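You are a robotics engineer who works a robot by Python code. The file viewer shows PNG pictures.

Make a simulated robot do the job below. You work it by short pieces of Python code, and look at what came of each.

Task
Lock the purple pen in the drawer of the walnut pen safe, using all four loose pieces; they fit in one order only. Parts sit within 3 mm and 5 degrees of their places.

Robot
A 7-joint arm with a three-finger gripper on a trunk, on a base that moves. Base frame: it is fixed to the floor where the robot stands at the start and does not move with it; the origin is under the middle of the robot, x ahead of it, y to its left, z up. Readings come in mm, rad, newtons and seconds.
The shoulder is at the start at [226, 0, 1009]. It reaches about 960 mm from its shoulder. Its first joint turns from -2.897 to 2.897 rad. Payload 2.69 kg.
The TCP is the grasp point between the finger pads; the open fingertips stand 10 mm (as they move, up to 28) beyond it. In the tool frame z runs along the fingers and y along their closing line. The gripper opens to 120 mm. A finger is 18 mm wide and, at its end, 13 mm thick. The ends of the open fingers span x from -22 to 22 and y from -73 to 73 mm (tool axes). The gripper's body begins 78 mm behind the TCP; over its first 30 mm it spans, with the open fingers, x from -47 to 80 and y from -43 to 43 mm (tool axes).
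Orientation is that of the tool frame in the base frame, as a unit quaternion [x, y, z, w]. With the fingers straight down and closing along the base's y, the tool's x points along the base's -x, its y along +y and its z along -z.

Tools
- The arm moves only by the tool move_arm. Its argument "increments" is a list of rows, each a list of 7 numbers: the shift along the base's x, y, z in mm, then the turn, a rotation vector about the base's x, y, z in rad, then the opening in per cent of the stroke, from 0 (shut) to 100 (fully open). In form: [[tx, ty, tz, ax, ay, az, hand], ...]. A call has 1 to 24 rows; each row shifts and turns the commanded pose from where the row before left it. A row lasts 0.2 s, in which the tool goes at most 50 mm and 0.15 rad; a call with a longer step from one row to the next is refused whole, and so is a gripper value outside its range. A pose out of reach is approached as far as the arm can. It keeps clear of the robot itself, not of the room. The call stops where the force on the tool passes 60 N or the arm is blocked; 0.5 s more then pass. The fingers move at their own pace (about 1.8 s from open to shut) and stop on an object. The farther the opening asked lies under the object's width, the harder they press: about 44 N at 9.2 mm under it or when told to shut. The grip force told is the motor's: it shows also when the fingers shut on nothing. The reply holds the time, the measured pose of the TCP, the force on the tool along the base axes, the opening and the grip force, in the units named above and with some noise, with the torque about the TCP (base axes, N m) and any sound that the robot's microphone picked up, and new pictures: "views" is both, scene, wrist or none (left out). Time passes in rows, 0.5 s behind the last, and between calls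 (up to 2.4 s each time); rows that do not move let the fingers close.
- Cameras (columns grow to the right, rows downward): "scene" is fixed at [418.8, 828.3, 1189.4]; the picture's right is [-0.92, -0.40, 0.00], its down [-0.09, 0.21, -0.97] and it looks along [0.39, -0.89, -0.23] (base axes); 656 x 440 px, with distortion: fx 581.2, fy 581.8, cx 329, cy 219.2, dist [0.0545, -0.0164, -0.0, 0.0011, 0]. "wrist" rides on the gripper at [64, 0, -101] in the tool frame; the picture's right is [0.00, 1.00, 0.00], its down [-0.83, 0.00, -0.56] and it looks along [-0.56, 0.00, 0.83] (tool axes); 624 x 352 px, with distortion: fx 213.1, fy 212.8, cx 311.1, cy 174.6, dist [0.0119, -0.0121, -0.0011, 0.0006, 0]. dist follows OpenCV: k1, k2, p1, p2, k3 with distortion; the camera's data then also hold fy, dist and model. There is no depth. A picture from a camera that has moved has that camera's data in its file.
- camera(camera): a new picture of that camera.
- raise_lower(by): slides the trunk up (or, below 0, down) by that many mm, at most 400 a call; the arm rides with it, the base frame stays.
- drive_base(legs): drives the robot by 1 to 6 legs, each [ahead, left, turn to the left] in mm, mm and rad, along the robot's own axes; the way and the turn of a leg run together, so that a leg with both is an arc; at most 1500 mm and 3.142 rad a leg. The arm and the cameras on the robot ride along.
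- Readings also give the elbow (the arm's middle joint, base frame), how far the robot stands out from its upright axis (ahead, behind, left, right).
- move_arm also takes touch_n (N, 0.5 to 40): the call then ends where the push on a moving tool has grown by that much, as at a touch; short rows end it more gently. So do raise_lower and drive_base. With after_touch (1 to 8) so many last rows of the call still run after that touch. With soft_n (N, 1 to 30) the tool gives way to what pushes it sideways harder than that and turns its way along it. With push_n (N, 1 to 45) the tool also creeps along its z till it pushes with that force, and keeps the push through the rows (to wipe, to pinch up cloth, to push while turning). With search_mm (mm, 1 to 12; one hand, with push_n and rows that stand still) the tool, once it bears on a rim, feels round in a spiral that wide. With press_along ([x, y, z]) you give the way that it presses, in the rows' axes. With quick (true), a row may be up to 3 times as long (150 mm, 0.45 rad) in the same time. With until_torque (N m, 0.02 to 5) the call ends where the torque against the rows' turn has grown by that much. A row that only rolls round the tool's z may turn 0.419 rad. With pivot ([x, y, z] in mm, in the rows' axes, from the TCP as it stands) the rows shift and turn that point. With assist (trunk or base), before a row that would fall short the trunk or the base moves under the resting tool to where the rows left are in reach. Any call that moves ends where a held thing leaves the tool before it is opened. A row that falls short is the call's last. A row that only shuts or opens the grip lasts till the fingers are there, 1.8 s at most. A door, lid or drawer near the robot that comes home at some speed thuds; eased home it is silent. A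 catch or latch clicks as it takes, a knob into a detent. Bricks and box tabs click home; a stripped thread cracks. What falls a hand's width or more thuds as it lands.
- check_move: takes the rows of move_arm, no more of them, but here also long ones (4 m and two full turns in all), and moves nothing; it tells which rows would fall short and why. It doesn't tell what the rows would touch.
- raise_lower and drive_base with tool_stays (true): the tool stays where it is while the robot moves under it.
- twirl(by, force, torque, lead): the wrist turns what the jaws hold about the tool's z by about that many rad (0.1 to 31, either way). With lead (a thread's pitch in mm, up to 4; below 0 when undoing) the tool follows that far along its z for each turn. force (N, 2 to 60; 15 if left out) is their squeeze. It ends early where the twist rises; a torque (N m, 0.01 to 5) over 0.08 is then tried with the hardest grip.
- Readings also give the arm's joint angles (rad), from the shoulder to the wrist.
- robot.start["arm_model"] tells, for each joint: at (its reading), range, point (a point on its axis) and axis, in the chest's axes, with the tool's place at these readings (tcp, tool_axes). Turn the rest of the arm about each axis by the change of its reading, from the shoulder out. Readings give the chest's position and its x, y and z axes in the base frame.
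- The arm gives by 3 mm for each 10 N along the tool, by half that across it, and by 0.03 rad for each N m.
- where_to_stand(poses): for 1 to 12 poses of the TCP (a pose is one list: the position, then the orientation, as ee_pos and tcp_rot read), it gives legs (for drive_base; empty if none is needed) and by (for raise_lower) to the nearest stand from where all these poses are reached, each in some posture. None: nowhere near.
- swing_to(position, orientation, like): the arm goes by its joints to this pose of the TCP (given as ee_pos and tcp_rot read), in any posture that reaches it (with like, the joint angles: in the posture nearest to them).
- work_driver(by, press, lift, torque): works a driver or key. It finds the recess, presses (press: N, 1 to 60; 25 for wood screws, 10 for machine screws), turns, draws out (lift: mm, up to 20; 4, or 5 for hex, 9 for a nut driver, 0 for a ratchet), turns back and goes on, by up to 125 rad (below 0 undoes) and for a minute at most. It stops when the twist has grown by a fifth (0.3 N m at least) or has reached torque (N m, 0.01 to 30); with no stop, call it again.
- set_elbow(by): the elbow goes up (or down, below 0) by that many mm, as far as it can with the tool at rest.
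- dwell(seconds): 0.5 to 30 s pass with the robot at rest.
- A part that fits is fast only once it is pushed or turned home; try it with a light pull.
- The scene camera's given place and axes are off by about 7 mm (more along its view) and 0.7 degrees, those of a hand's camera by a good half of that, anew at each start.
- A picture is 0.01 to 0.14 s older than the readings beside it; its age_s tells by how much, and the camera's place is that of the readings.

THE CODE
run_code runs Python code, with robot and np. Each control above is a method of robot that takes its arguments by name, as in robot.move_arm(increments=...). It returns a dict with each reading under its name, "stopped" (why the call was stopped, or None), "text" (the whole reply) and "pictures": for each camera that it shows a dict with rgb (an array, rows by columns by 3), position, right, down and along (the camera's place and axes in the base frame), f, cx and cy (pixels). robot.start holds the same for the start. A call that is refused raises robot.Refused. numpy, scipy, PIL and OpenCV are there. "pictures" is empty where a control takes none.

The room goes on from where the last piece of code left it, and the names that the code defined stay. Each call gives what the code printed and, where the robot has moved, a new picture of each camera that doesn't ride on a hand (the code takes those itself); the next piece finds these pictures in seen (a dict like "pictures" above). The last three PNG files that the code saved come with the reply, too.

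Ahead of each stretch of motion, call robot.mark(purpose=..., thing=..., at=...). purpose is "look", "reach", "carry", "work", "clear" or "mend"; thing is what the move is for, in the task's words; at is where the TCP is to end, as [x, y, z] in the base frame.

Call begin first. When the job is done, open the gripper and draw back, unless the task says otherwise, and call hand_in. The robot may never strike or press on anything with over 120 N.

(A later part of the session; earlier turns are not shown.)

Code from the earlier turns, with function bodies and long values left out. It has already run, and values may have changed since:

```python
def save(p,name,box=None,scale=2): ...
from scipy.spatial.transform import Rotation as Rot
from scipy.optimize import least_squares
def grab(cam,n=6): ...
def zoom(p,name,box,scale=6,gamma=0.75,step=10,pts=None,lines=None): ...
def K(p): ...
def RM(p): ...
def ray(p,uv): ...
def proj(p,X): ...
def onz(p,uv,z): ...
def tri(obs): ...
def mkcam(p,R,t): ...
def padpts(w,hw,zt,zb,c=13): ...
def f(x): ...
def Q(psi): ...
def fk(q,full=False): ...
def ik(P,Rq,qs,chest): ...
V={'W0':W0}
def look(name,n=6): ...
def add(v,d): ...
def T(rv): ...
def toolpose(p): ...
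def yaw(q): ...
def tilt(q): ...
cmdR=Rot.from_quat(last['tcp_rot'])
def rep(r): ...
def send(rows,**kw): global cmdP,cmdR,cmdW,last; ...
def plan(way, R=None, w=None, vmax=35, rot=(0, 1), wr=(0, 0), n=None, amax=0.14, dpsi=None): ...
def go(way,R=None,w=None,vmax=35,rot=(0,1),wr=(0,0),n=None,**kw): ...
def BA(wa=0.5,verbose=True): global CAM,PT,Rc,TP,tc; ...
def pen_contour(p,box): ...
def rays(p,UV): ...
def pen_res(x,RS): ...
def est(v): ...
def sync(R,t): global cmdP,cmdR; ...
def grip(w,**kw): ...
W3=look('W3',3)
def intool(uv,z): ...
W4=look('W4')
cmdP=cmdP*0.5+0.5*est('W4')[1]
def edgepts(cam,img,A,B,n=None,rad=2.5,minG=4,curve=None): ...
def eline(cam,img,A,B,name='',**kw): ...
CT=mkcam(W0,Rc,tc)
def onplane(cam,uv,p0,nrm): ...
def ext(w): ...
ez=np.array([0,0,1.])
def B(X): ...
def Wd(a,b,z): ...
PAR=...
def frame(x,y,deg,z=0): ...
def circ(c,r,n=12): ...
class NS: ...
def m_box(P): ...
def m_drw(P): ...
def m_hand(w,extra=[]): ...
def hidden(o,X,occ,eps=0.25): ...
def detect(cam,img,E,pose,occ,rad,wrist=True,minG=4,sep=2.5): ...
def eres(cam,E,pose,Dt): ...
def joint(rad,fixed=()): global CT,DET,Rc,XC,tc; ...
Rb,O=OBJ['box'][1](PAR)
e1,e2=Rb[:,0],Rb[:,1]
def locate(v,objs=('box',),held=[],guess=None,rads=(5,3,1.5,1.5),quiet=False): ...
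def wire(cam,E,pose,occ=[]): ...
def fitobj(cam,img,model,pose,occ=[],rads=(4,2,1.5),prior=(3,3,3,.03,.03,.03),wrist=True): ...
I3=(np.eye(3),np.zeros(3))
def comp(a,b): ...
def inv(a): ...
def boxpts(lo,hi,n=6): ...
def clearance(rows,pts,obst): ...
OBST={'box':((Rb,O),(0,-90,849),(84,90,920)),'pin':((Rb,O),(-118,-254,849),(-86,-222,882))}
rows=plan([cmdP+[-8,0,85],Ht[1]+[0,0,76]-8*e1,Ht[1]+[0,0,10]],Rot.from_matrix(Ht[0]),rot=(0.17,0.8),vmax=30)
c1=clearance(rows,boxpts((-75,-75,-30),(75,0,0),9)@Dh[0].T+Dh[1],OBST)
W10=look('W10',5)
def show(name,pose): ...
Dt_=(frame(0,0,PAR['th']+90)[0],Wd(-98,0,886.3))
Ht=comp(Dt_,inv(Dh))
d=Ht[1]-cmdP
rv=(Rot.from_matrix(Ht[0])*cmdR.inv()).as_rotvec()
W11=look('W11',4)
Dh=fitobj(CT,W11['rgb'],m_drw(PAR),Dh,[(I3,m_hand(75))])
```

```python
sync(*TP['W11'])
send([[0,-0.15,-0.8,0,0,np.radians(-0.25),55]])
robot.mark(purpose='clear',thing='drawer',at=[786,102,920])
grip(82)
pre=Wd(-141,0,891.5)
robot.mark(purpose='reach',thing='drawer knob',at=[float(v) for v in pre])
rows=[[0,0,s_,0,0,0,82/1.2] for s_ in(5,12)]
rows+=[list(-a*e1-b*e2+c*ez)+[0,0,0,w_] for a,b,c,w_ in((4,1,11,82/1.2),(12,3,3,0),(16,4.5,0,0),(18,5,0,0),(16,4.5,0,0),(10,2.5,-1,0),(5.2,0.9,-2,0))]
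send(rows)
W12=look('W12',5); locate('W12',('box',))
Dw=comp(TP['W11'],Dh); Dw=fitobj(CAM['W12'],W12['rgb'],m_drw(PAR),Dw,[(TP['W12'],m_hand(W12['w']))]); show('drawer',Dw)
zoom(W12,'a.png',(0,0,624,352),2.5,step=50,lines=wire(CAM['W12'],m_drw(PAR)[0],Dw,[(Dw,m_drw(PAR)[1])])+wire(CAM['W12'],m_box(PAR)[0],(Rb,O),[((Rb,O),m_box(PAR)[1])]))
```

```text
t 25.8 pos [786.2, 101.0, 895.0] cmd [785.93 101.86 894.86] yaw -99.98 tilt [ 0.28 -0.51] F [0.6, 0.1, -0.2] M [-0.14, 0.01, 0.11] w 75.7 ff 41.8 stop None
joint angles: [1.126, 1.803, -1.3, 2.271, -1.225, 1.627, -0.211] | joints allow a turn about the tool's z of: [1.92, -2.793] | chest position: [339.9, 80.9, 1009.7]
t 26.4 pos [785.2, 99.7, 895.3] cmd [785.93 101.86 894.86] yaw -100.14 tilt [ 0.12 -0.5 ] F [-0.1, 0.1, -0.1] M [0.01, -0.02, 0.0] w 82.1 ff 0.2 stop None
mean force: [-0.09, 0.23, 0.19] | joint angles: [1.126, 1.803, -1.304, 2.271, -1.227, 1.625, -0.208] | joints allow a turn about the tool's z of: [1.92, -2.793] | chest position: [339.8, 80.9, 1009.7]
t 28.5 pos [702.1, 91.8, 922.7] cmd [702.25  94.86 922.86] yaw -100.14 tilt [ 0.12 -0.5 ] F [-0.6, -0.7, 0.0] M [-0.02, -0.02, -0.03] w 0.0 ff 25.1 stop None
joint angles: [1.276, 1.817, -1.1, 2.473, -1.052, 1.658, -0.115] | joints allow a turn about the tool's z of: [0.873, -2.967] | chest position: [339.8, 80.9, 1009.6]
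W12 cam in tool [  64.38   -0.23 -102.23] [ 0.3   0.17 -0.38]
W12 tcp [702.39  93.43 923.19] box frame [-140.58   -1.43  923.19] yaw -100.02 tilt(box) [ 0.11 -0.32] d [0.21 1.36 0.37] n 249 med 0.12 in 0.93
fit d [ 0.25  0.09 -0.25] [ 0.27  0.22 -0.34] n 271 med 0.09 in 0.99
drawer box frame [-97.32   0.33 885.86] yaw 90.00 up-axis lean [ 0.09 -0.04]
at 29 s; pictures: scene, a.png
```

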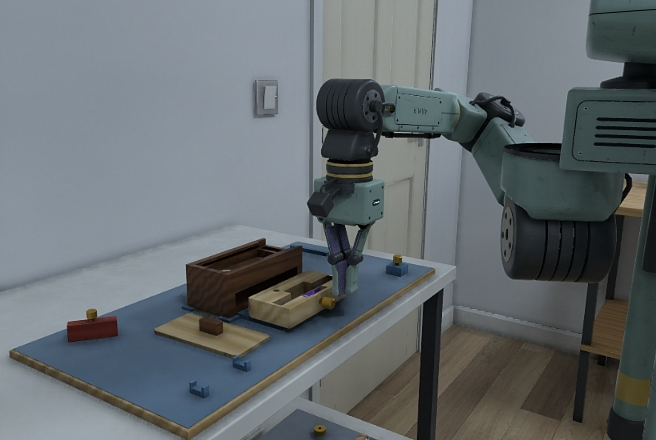

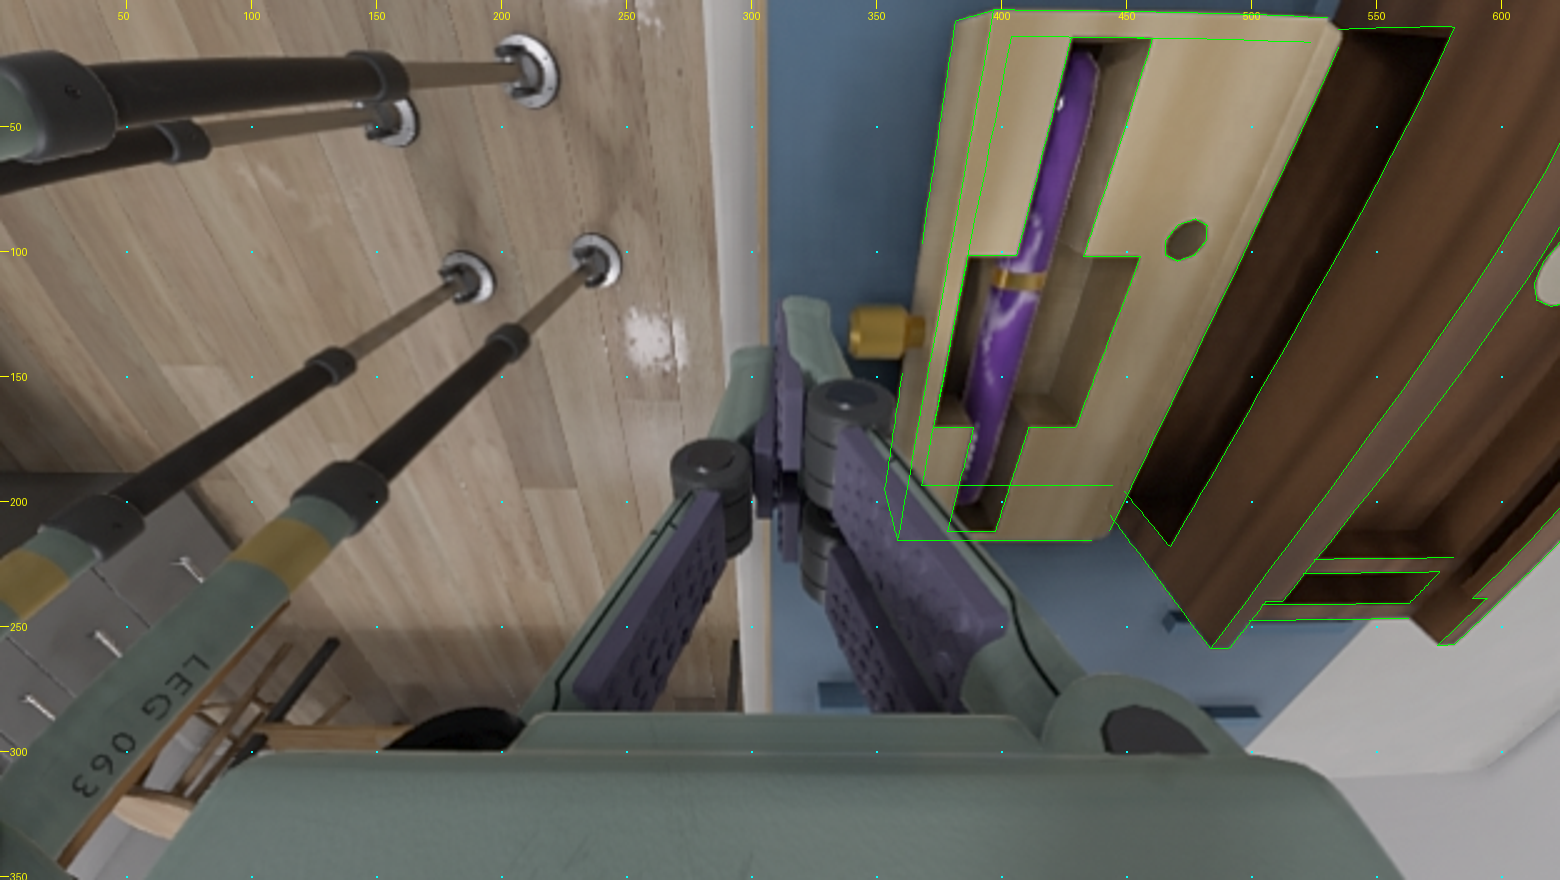

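```python
sync(*TP['W12'])
rows=plan([Wd(-139,0.2,900),Wd(-137,0.2,890.5)],Q(-99.98),vmax=14)
print(robot.check_move(increments=[[float(v) for v in r_] for r_ in rows])['text'])
send(rows)
robot.mark(purpose='work',thing='drawer',at=[float(v) for v in Wd(-35,0,890.5)])
send([list(e1*5)+[0,0,0,0]]*9,touch_n=8)
W13=look('W13',5); locate('W13',('box',),held=[((-76,12,5),(76,100,35))])
Dw=(Dw[0],Wd(B(TP['W13'][1])[0]+36,0.2,885.8)); Dw=fitobj(CAM['W13'],W13['rgb'],m_drw(PAR),Dw,[(TP['W13'],m_hand(W13['w'])),((Rb,O),m_box(PAR)[1])]); show('drawer',Dw)
zoom(W13,'a.png',(0,0,624,352),2.5,step=50,lines=wire(CAM['W13'],m_drw(PAR)[0],Dw,[(Dw,m_drw(PAR)[1]),((Rb,O),m_box(PAR)[1])]))
```

```text
every row is in reach
t 29.5 pos [706.4, 93.8, 891.0] cmd [706.21  94.41 890.5 ] yaw -100.14 tilt [-0.19 -0.31] F [0.5, -0.6, 0.3] M [-0.01, -0.01, -0.01] w 0.0 ff 35.5 stop None
joint angles: [1.262, 1.789, -1.204, 2.505, -1.148, 1.613, -0.103] | joints allow a turn about the tool's z of: [1.222, -2.967] | chest position: [339.9, 80.9, 1009.7]
t 31.8 pos [749.2, 85.8, 889.2] cmd [750.52  86.61 890.5 ] yaw -100.14 tilt [-0.03 -0.32] F [-0.4, -0.2, -0.3] M [-0.02, 0.02, 0.03] w 0.0 ff 35.9 stop None
joint angles: [1.222, 1.782, -1.269, 2.382, -1.208, 1.625, -0.192] | joints allow a turn about the tool's z of: [1.571, -2.793] | chest position: [339.8, 80.9, 1009.7]
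W13 cam in tool [  64.2     0.96 -101.76] [ 0.02  0.08 -0.35]
W13 tcp [750.43  87.35 888.69] box frame [-92.23   0.91 888.69] yaw -100.02 tilt(box) [-0.07 -0.36] d [ 0.89  1.54 -0.59] n 187 med 0.08 in 0.97
fit d [-2.27  0.79  0.02] [-0.11 -0.24 -1.24] n 214 med 0.11 in 0.96
drawer box frame [-58.6    0.58 885.82] yaw 88.76 up-axis lean [-0.17  0.03]
at 32 s; pictures: scene, a.png
```

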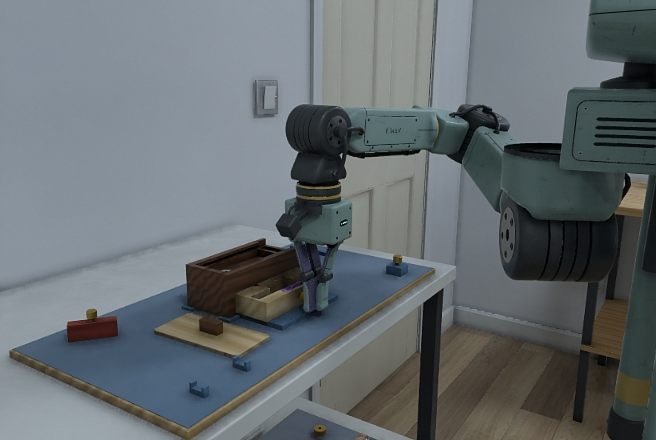

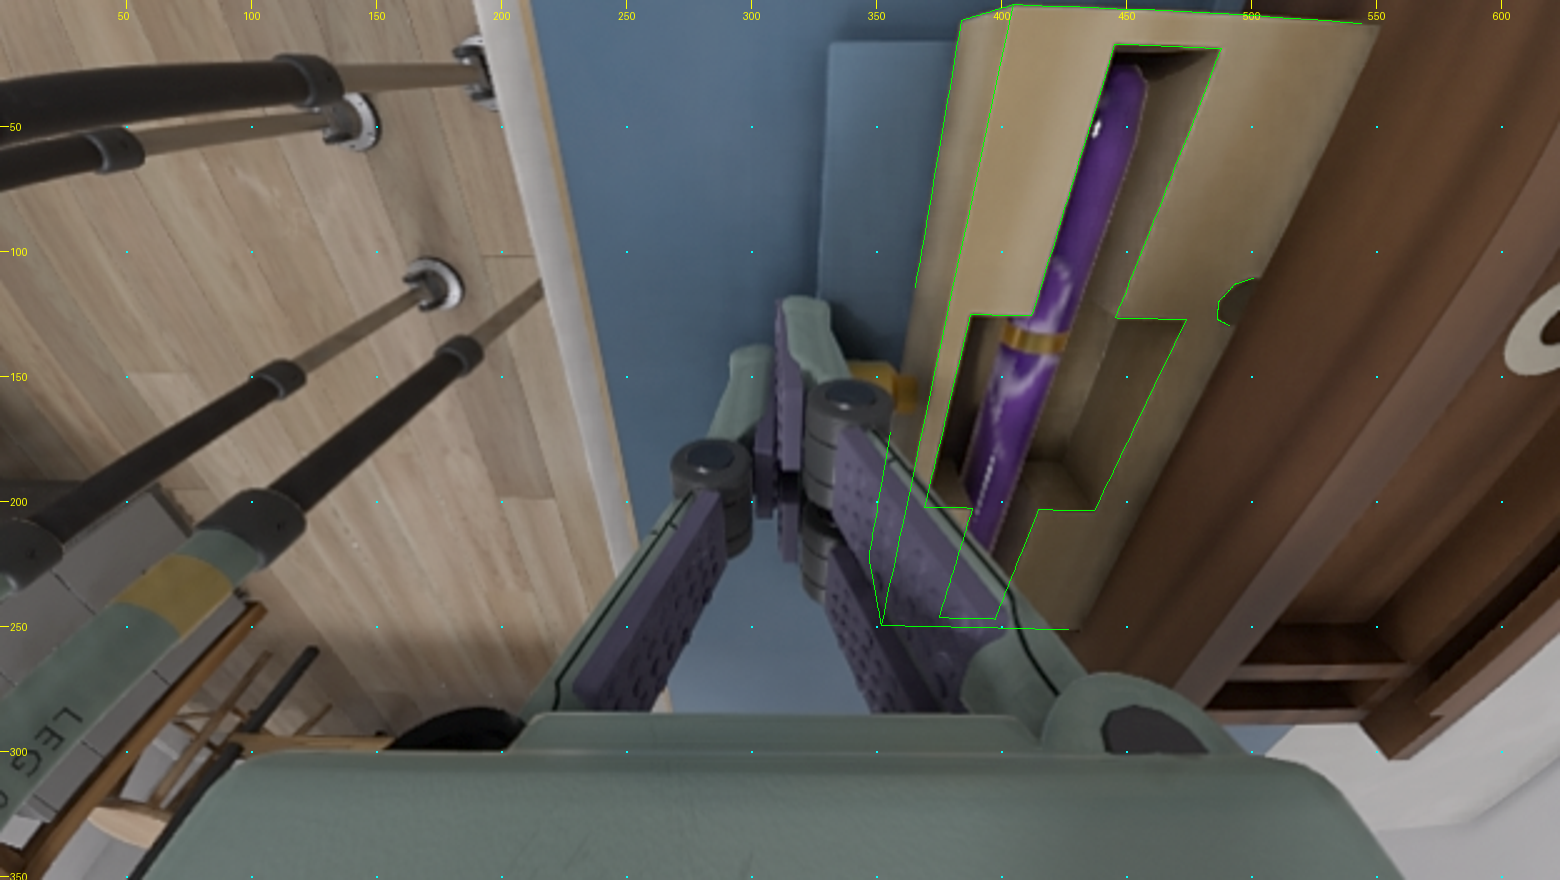

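```python
sync(*TP['W13'])
rows=[list(e1*5-e2*0.2+ez*0.2)+[0,0,0,0]]*5+[list(e1*5)+[0,0,0,0]]*5+[list(e1*s_)+[0,0,0,0] for s_ in(4,2.5,1.5,1,1)]
send(rows,touch_n=6)
W14=look('W14',5); locate('W14',('box',),held=[((-10,0,5),(10,35,35))])
zoom(W14,'a.png',(0,0,624,352),2.5,step=50); zoom(W14,'b.png',(450,90,560,190),8,gamma=0.6)
S14=grab('scene',6); zoom(S14,'c.png',(175,228,345,335),8)
```

```text
t 35.0 pos [809.9, 74.7, 892.6] cmd [809.34  75.97 889.69] yaw -100.14 tilt [-0.03 -0.32] F [-2.0, -0.1, -0.1] M [0.04, 0.01, 0.0] w 0.0 ff 35.7 stop None
joint angles: [1.157, 1.78, -1.328, 2.204, -1.26, 1.644, -0.311] | joints allow a turn about the tool's z of: [2.269, -2.793] | chest position: [339.7, 80.9, 1009.7]
W14 cam in tool [  64.96   -1.61 -101.17] [ 0.    0.16 -0.25]
W14 tcp [808.53  76.19 891.75] box frame [-33.07  -0.01 891.75] yaw -100.09 tilt(box) [-0.04 -0.36] d [-1.04  1.13 -0.75] n 215 med 0.10 in 0.98
at 35 s; pictures: scene, a.png, b.png, c.png
```

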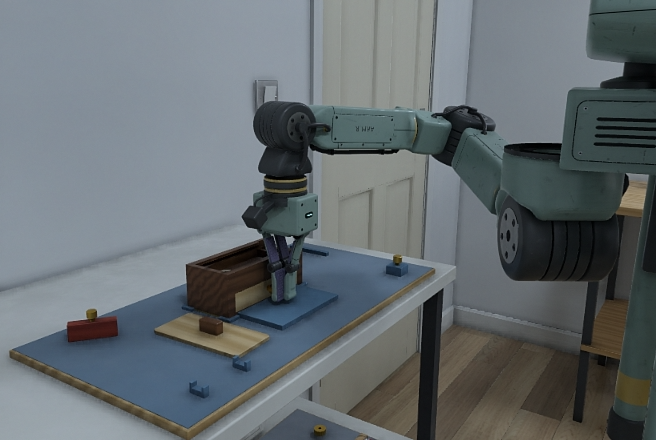

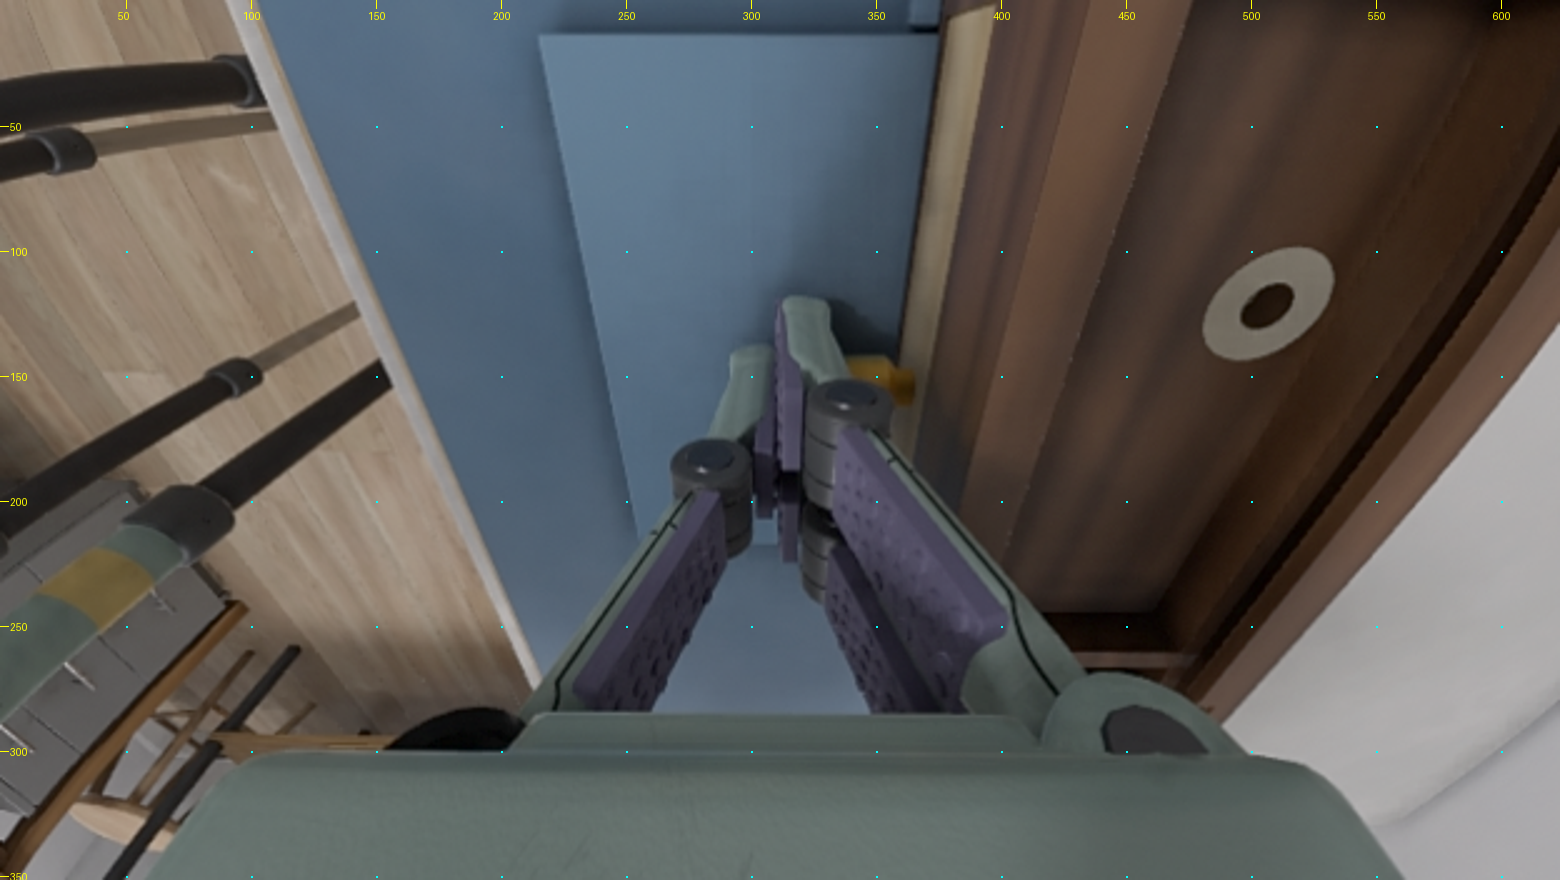

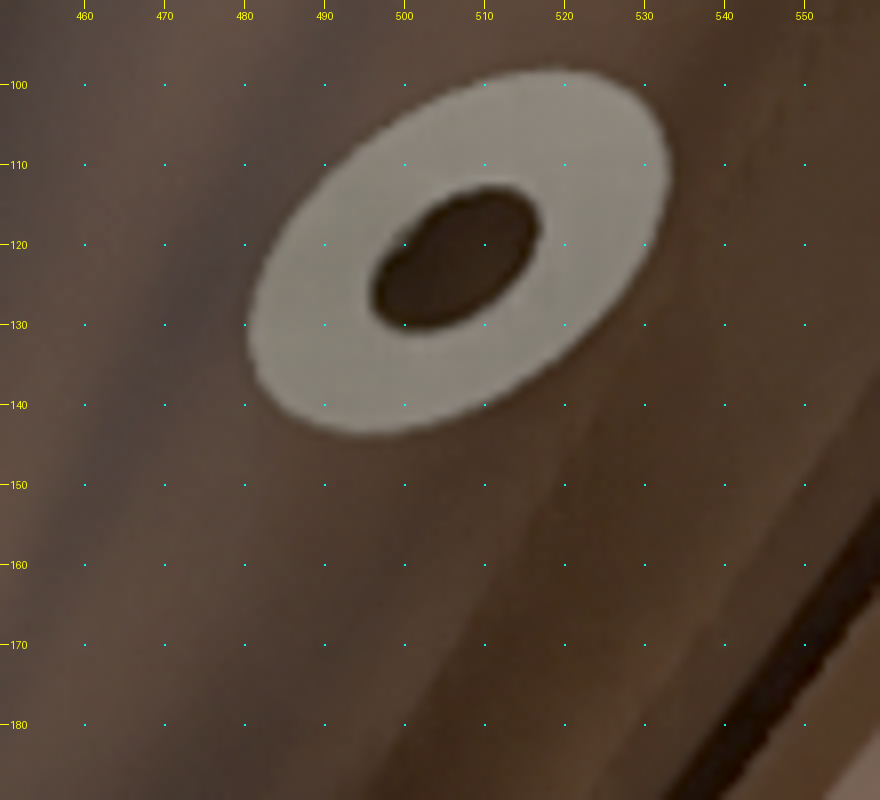

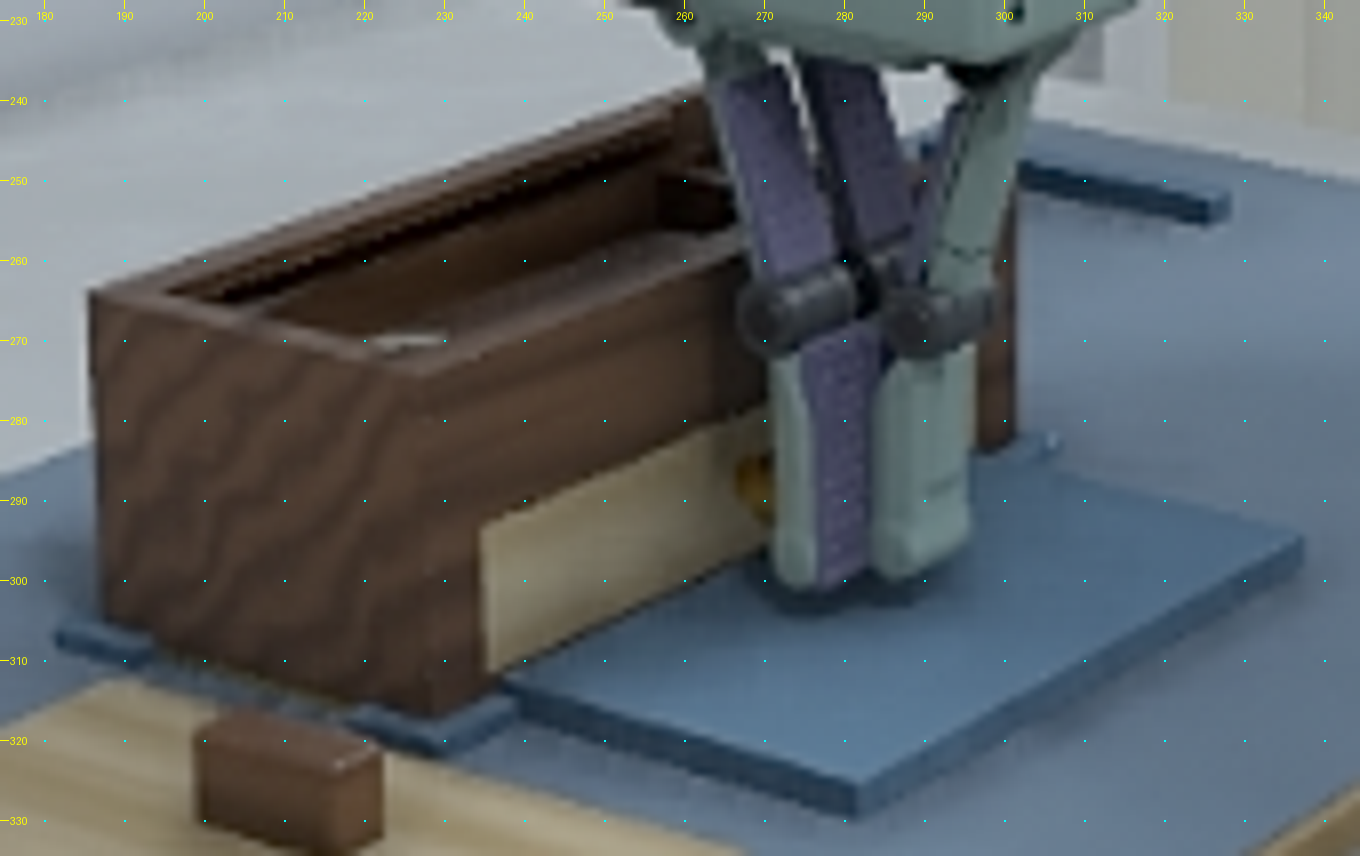

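```python
def bcam(c): return mkcam(c,Rb.T@RM(c),B(c['position']))
c=bcam(CAM['W14']); im=W14['rgb']
eline(c,im,(0.3,70,857.2),(0.3,15,857.2),'drawer bottom',rad=1.5); eline(c,im,(0.3,70,885.8),(0.3,-10,885.8),'drawer top',rad=1.5)
eline(c,im,(-82.6,68,857.2),(-82.6,-50,857.2),'apron front')
def fitcirc(cam,img,c0,r0,arc=(0,360),rad=2.5,name=''):
    a=np.radians(np.linspace(*arc,48)); x=np.r_[c0[:2],r0]
    for it in range(2):
        X=np.c_[x[0]+x[2]*np.cos(a),x[1]+x[2]*np.sin(a),0*a+c0[2]]; E=edgepts(cam,img,None,None,rad=rad if it==0 else 1.5,curve=X)
        P=np.array([onz(cam,e[:2],c0[2]) for e in E]); r=least_squares(lambda x:np.hypot(P[:,0]-x[0],P[:,1]-x[1])-x[2],x,loss='soft_l1',f_scale=0.1); x=r.x
    print(name,'circle',x,'rms %.2f n %d'%(np.std(r.fun),len(P))); return x
for v in('W4','W10','W14'): fitcirc(bcam(CAM[v]),V[v]['rgb'],[58.9,29.6,895.6],4.5,name=v)
zoom(S14,'a.png',(378,246,416,282),24,step=5)
for v,uv in(('W1',(76,18.2)),('W5',(406.3,207.5)),('S',(397,255.3))): print(v,B(onz(CAM[v],uv,881.5)))
X,e=tri([(CAM['W1'],(76,18.2)),(CAM['W5'],(406.6,208)),(CAM['S'],(397,255.3))]); print(B(X),e)
for uv in((397,255.3),(392.5,255.3),(401.5,255.3),(392.5,261.5),(397,264),(395,263.5),(399,263.5)): print(uv,B(onplane(CAM['S'],uv,X,np.r_[CAM['S']['along'][:2],0])))
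```

```text
drawer bottom x=0.66 at y=42.5 slope 0.05 deg rms 0.05 n 40
drawer top x=0.55 at y=30.0 slope 0.22 deg rms 0.04 n 40
apron front x=-82.64 at y=9.0 slope 0.11 deg rms 0.07 n 40
W4 circle [58.87 29.6   4.44] rms 0.04 n 48
W10 circle [58.99 29.8   4.47] rms 0.04 n 48
W14 circle [58.96 29.78  4.53] rms 0.05 n 48
W1 [-102.52 -239.2   881.5 ]
W5 [-101.93 -238.58  881.5 ]
S [-100.75 -243.4   881.5 ]
[-102.52 -238.84  882.34] [0.31 0.54 0.74]
(397, 255.3) [-102.85 -239.06  882.98]
(392.5, 255.3) [ -96.09 -234.7   882.87]
(401.5, 255.3) [-109.61 -243.42  883.09]
(392.5, 261.5) [ -96.44 -234.93  871.25]
(397, 264) [-103.37 -239.4   866.66]
(395, 263.5) [-100.33 -237.43  867.55]
(399, 263.5) [-106.36 -241.32  867.65]
at 35 s; pictures: a.png
```

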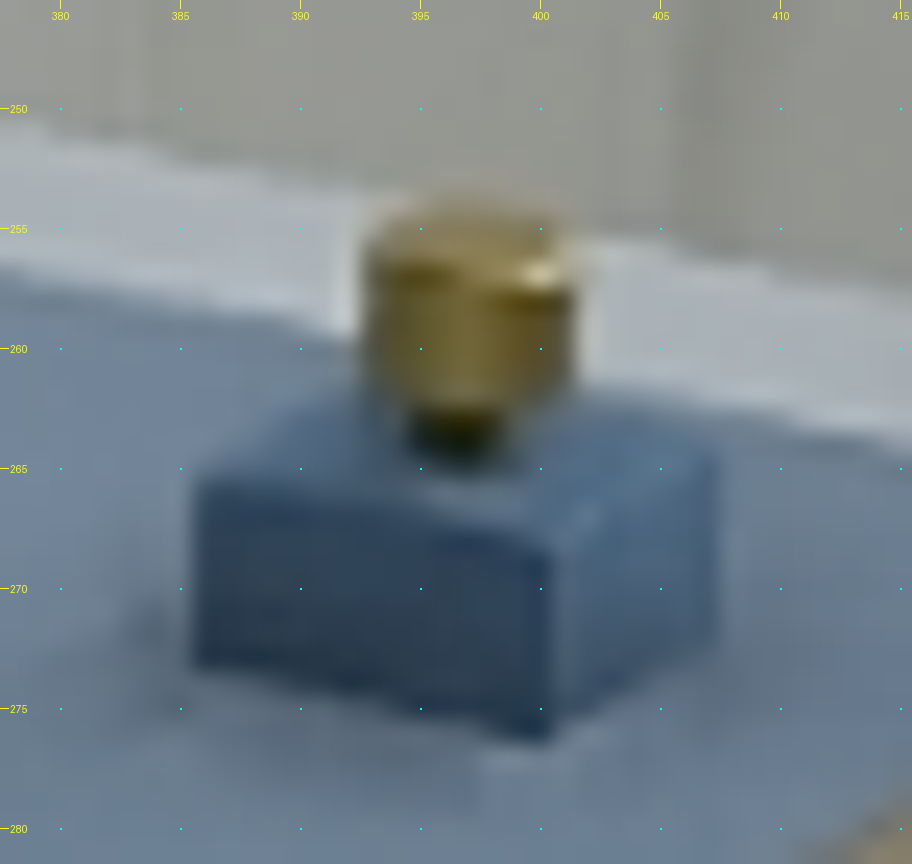

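```python
zoom(W3,'a.png',(315,170,540,280),6.5)
zoom(W4,'b.png',(215,0,375,95),9)
zoom(S14,'c.png',(145,305,280,368),11)
```

```text
at 35 s; pictures: a.png, b.png, c.png
```

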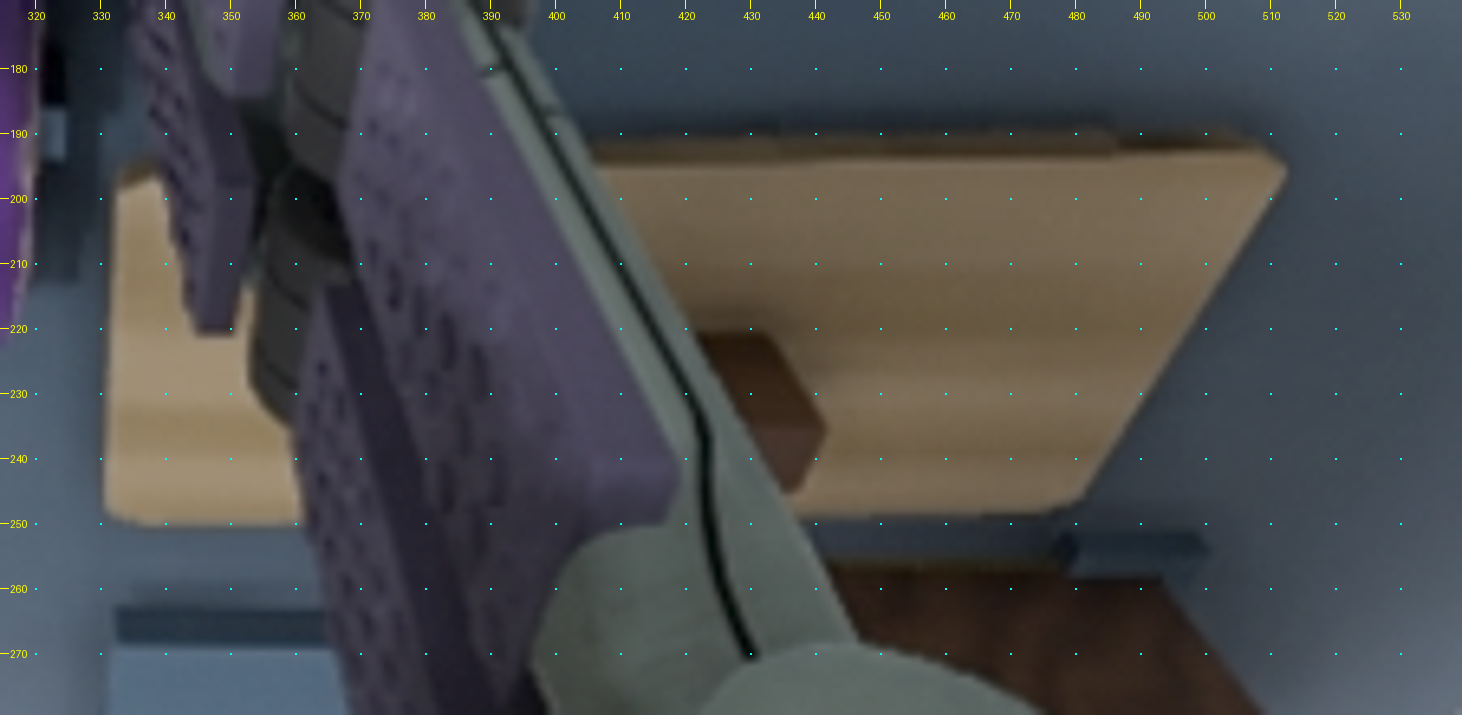

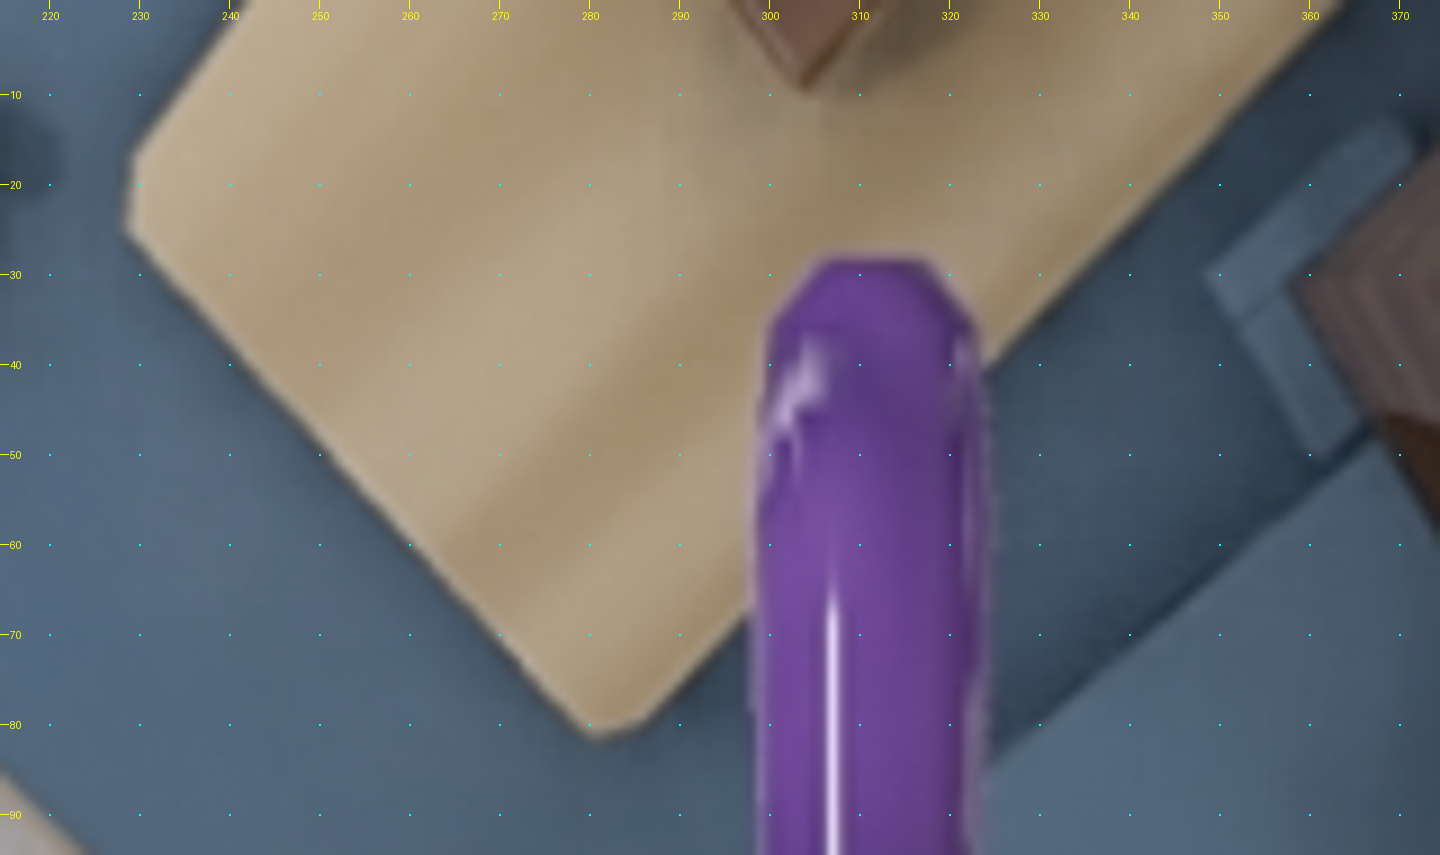

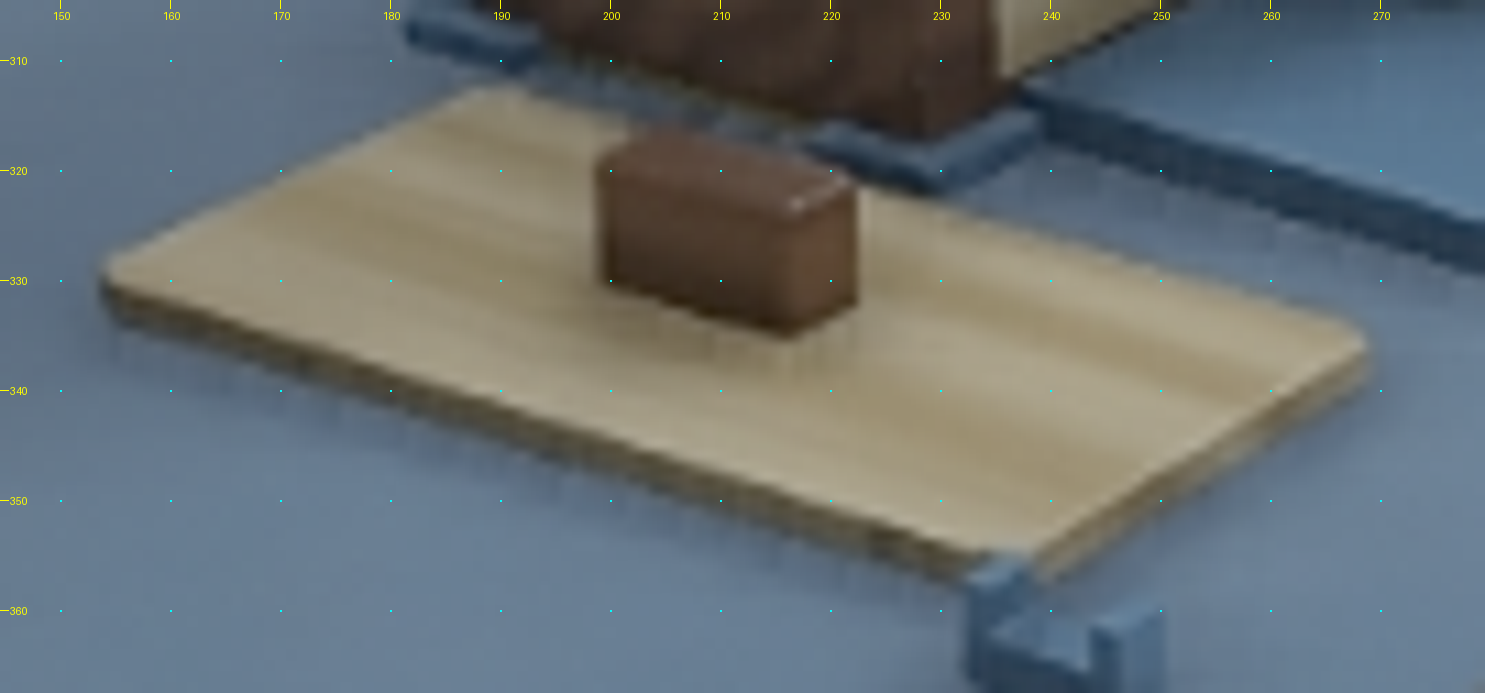

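```python
def ext(w): return 27.95-(58.2-np.sqrt(58.2**2-((w-36)/2)**2))
pinW=Wd(-102.4,-238.8,882.3); psi=-160
g=pinW-Q(psi).apply([6.5,0,0]); g[2]=900.8
robot.mark(purpose='reach',thing='brass pin',at=[float(v) for v in g])
sync(*TP['W14'])
rows=plan([cmdP-22*e1+[0,0,8],Wd(-75,-50,935),g+[0,0,45],g+[0,0,19]],Q(psi),32,rot=(0.1,0.9),wr=(0.12,0))
print(len(rows),robot.check_move(increments=[[float(v) for v in r_] for r_ in rows])['text'])
send(rows)
W15=look('W15',6); zoom(W15,'a.png',(0,0,624,352),2.5,step=50); zoom(W15,'b.png',(265,95,365,185),10)
print(est('W15')[1])
```

```text
11 every row is in reach
t 37.7 pos [693.9, -151.6, 918.1] cmd [ 692.74 -149.19  919.8 ] yaw -160.19 tilt [0.21 0.15] F [-0.7, -0.4, 0.1] M [-0.01, 0.03, 0.02] w 31.9 ff 0.1 stop None
joint angles: [1.927, 1.805, -1.234, 2.25, -1.175, 1.67, 0.037] | joints allow a turn about the tool's z of: [0.698, -3.142] | chest position: [338.6, 81.2, 1007.6]
W15 cam in tool [  64.31   -1.57 -102.32] [ 0.15  0.14 -0.26]
[ 693.93 -151.18  918.3 ]
at 38 s; pictures: scene, a.png, b.png
```

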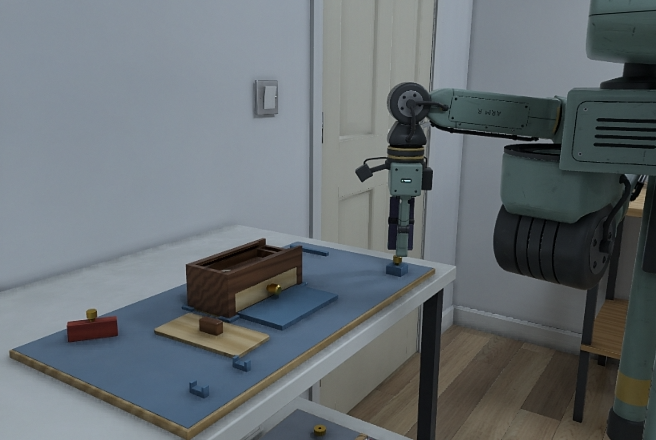

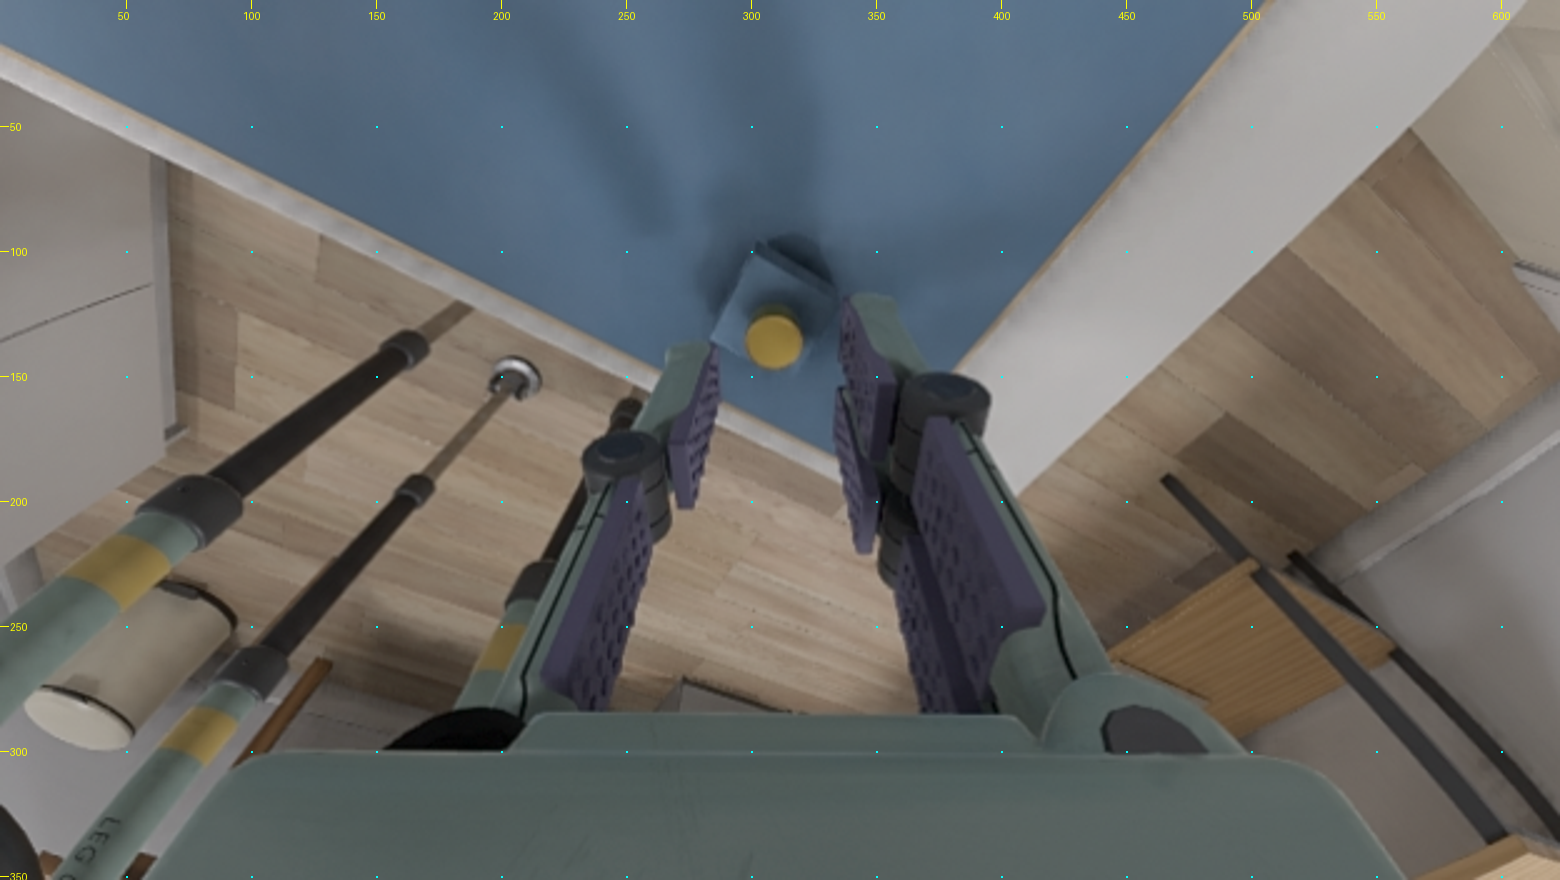

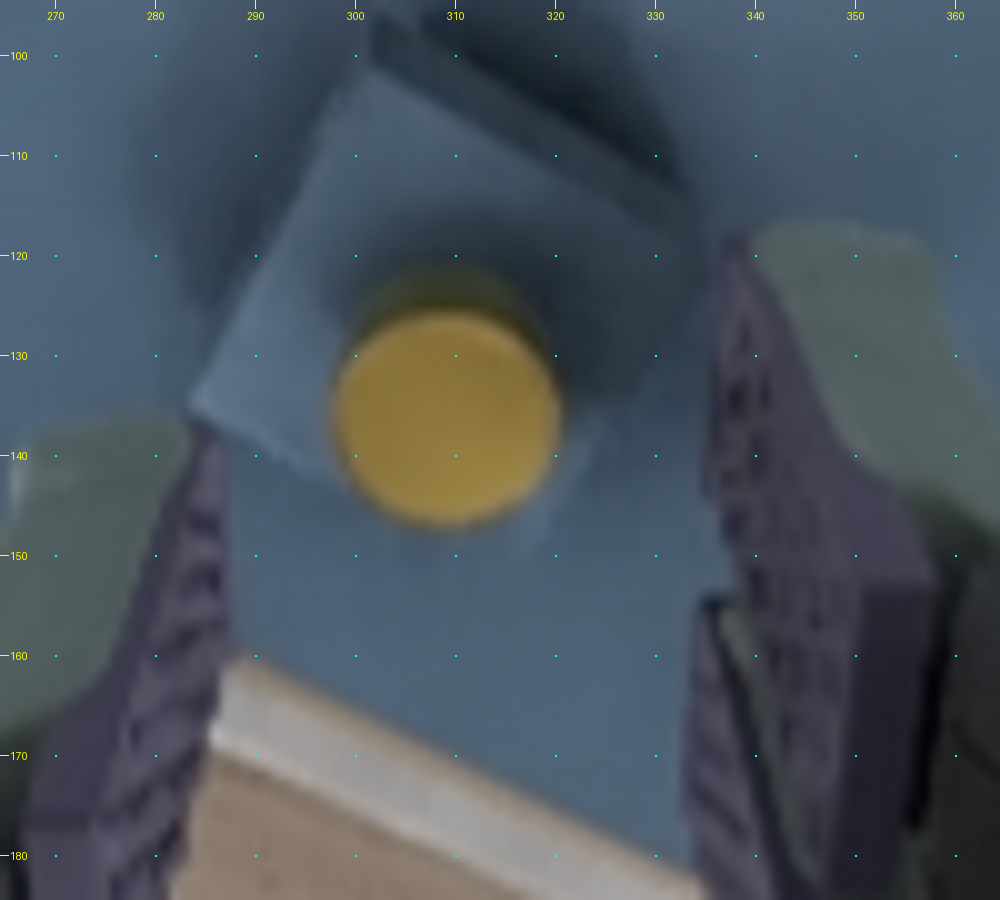

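```python
R,t=est('W15'); t[2]=918.7; z=t[2]-882.0
c0=intool((309,136.3),z); x=fitcirc(CT,W15['rgb'],c0,8)
sync(R,t); pw_=t+R@np.r_[x[:2],z]; print(pw_,B(pw_))
g=pw_-Q(-160.1).apply([6.5,0,0]); g[2]=900.6
go([g],Q(-160.1),26,vmax=9)
W16=look('W16',6); z=882.0; z=0.5*(est('W16')[1][2]+900.6)-882.0; print(z)
for zz in(z-1,z,z+1): x=fitcirc(CT,W16['rgb'],[6.5,0,zz],8,rad=3)
zoom(W16,'b.png',(265,105,365,205),10,lines=[proj(CT,padpts(W16['w'],8.42,ext(W16['w']),ext(W16['w'])-46.9)[[i,i+1,i+3,i+2,i]]) for i in(0,4,8)])
S16=grab('scene',6); zoom(S16,'a.png',(375,225,430,282),16,step=5)
```

```text
circle [ 4.29 -1.48  7.83] rms 0.11 n 48
[ 697.62 -148.21  882.02] [-103.4  -240.24  882.02]
t 38.5 pos [691.4, -149.1, 900.0] cmd [ 691.5  -150.42  900.6 ] yaw -160.08 tilt [-0.36  0.05] F [0.4, -0.3, 0.3] M [0.0, 0.02, 0.03] w 25.8 ff 0.2 stop None
joint angles: [1.929, 1.789, -1.278, 2.279, -1.213, 1.649, 0.051] | joints allow a turn about the tool's z of: [0.873, -3.142] | chest position: [338.5, 81.2, 1007.6]
W16 cam in tool [  64.82   -0.22 -102.26] [ 0.08  0.24 -0.22]
18.400468177359926
 circle [6.12 1.34 7.71] rms 0.32 n 43
 circle [5.62 1.35 7.78] rms 0.32 n 43
 circle [5.13 1.39 7.83] rms 0.35 n 45
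at 39 s; pictures: scene, b.png, a.png
```

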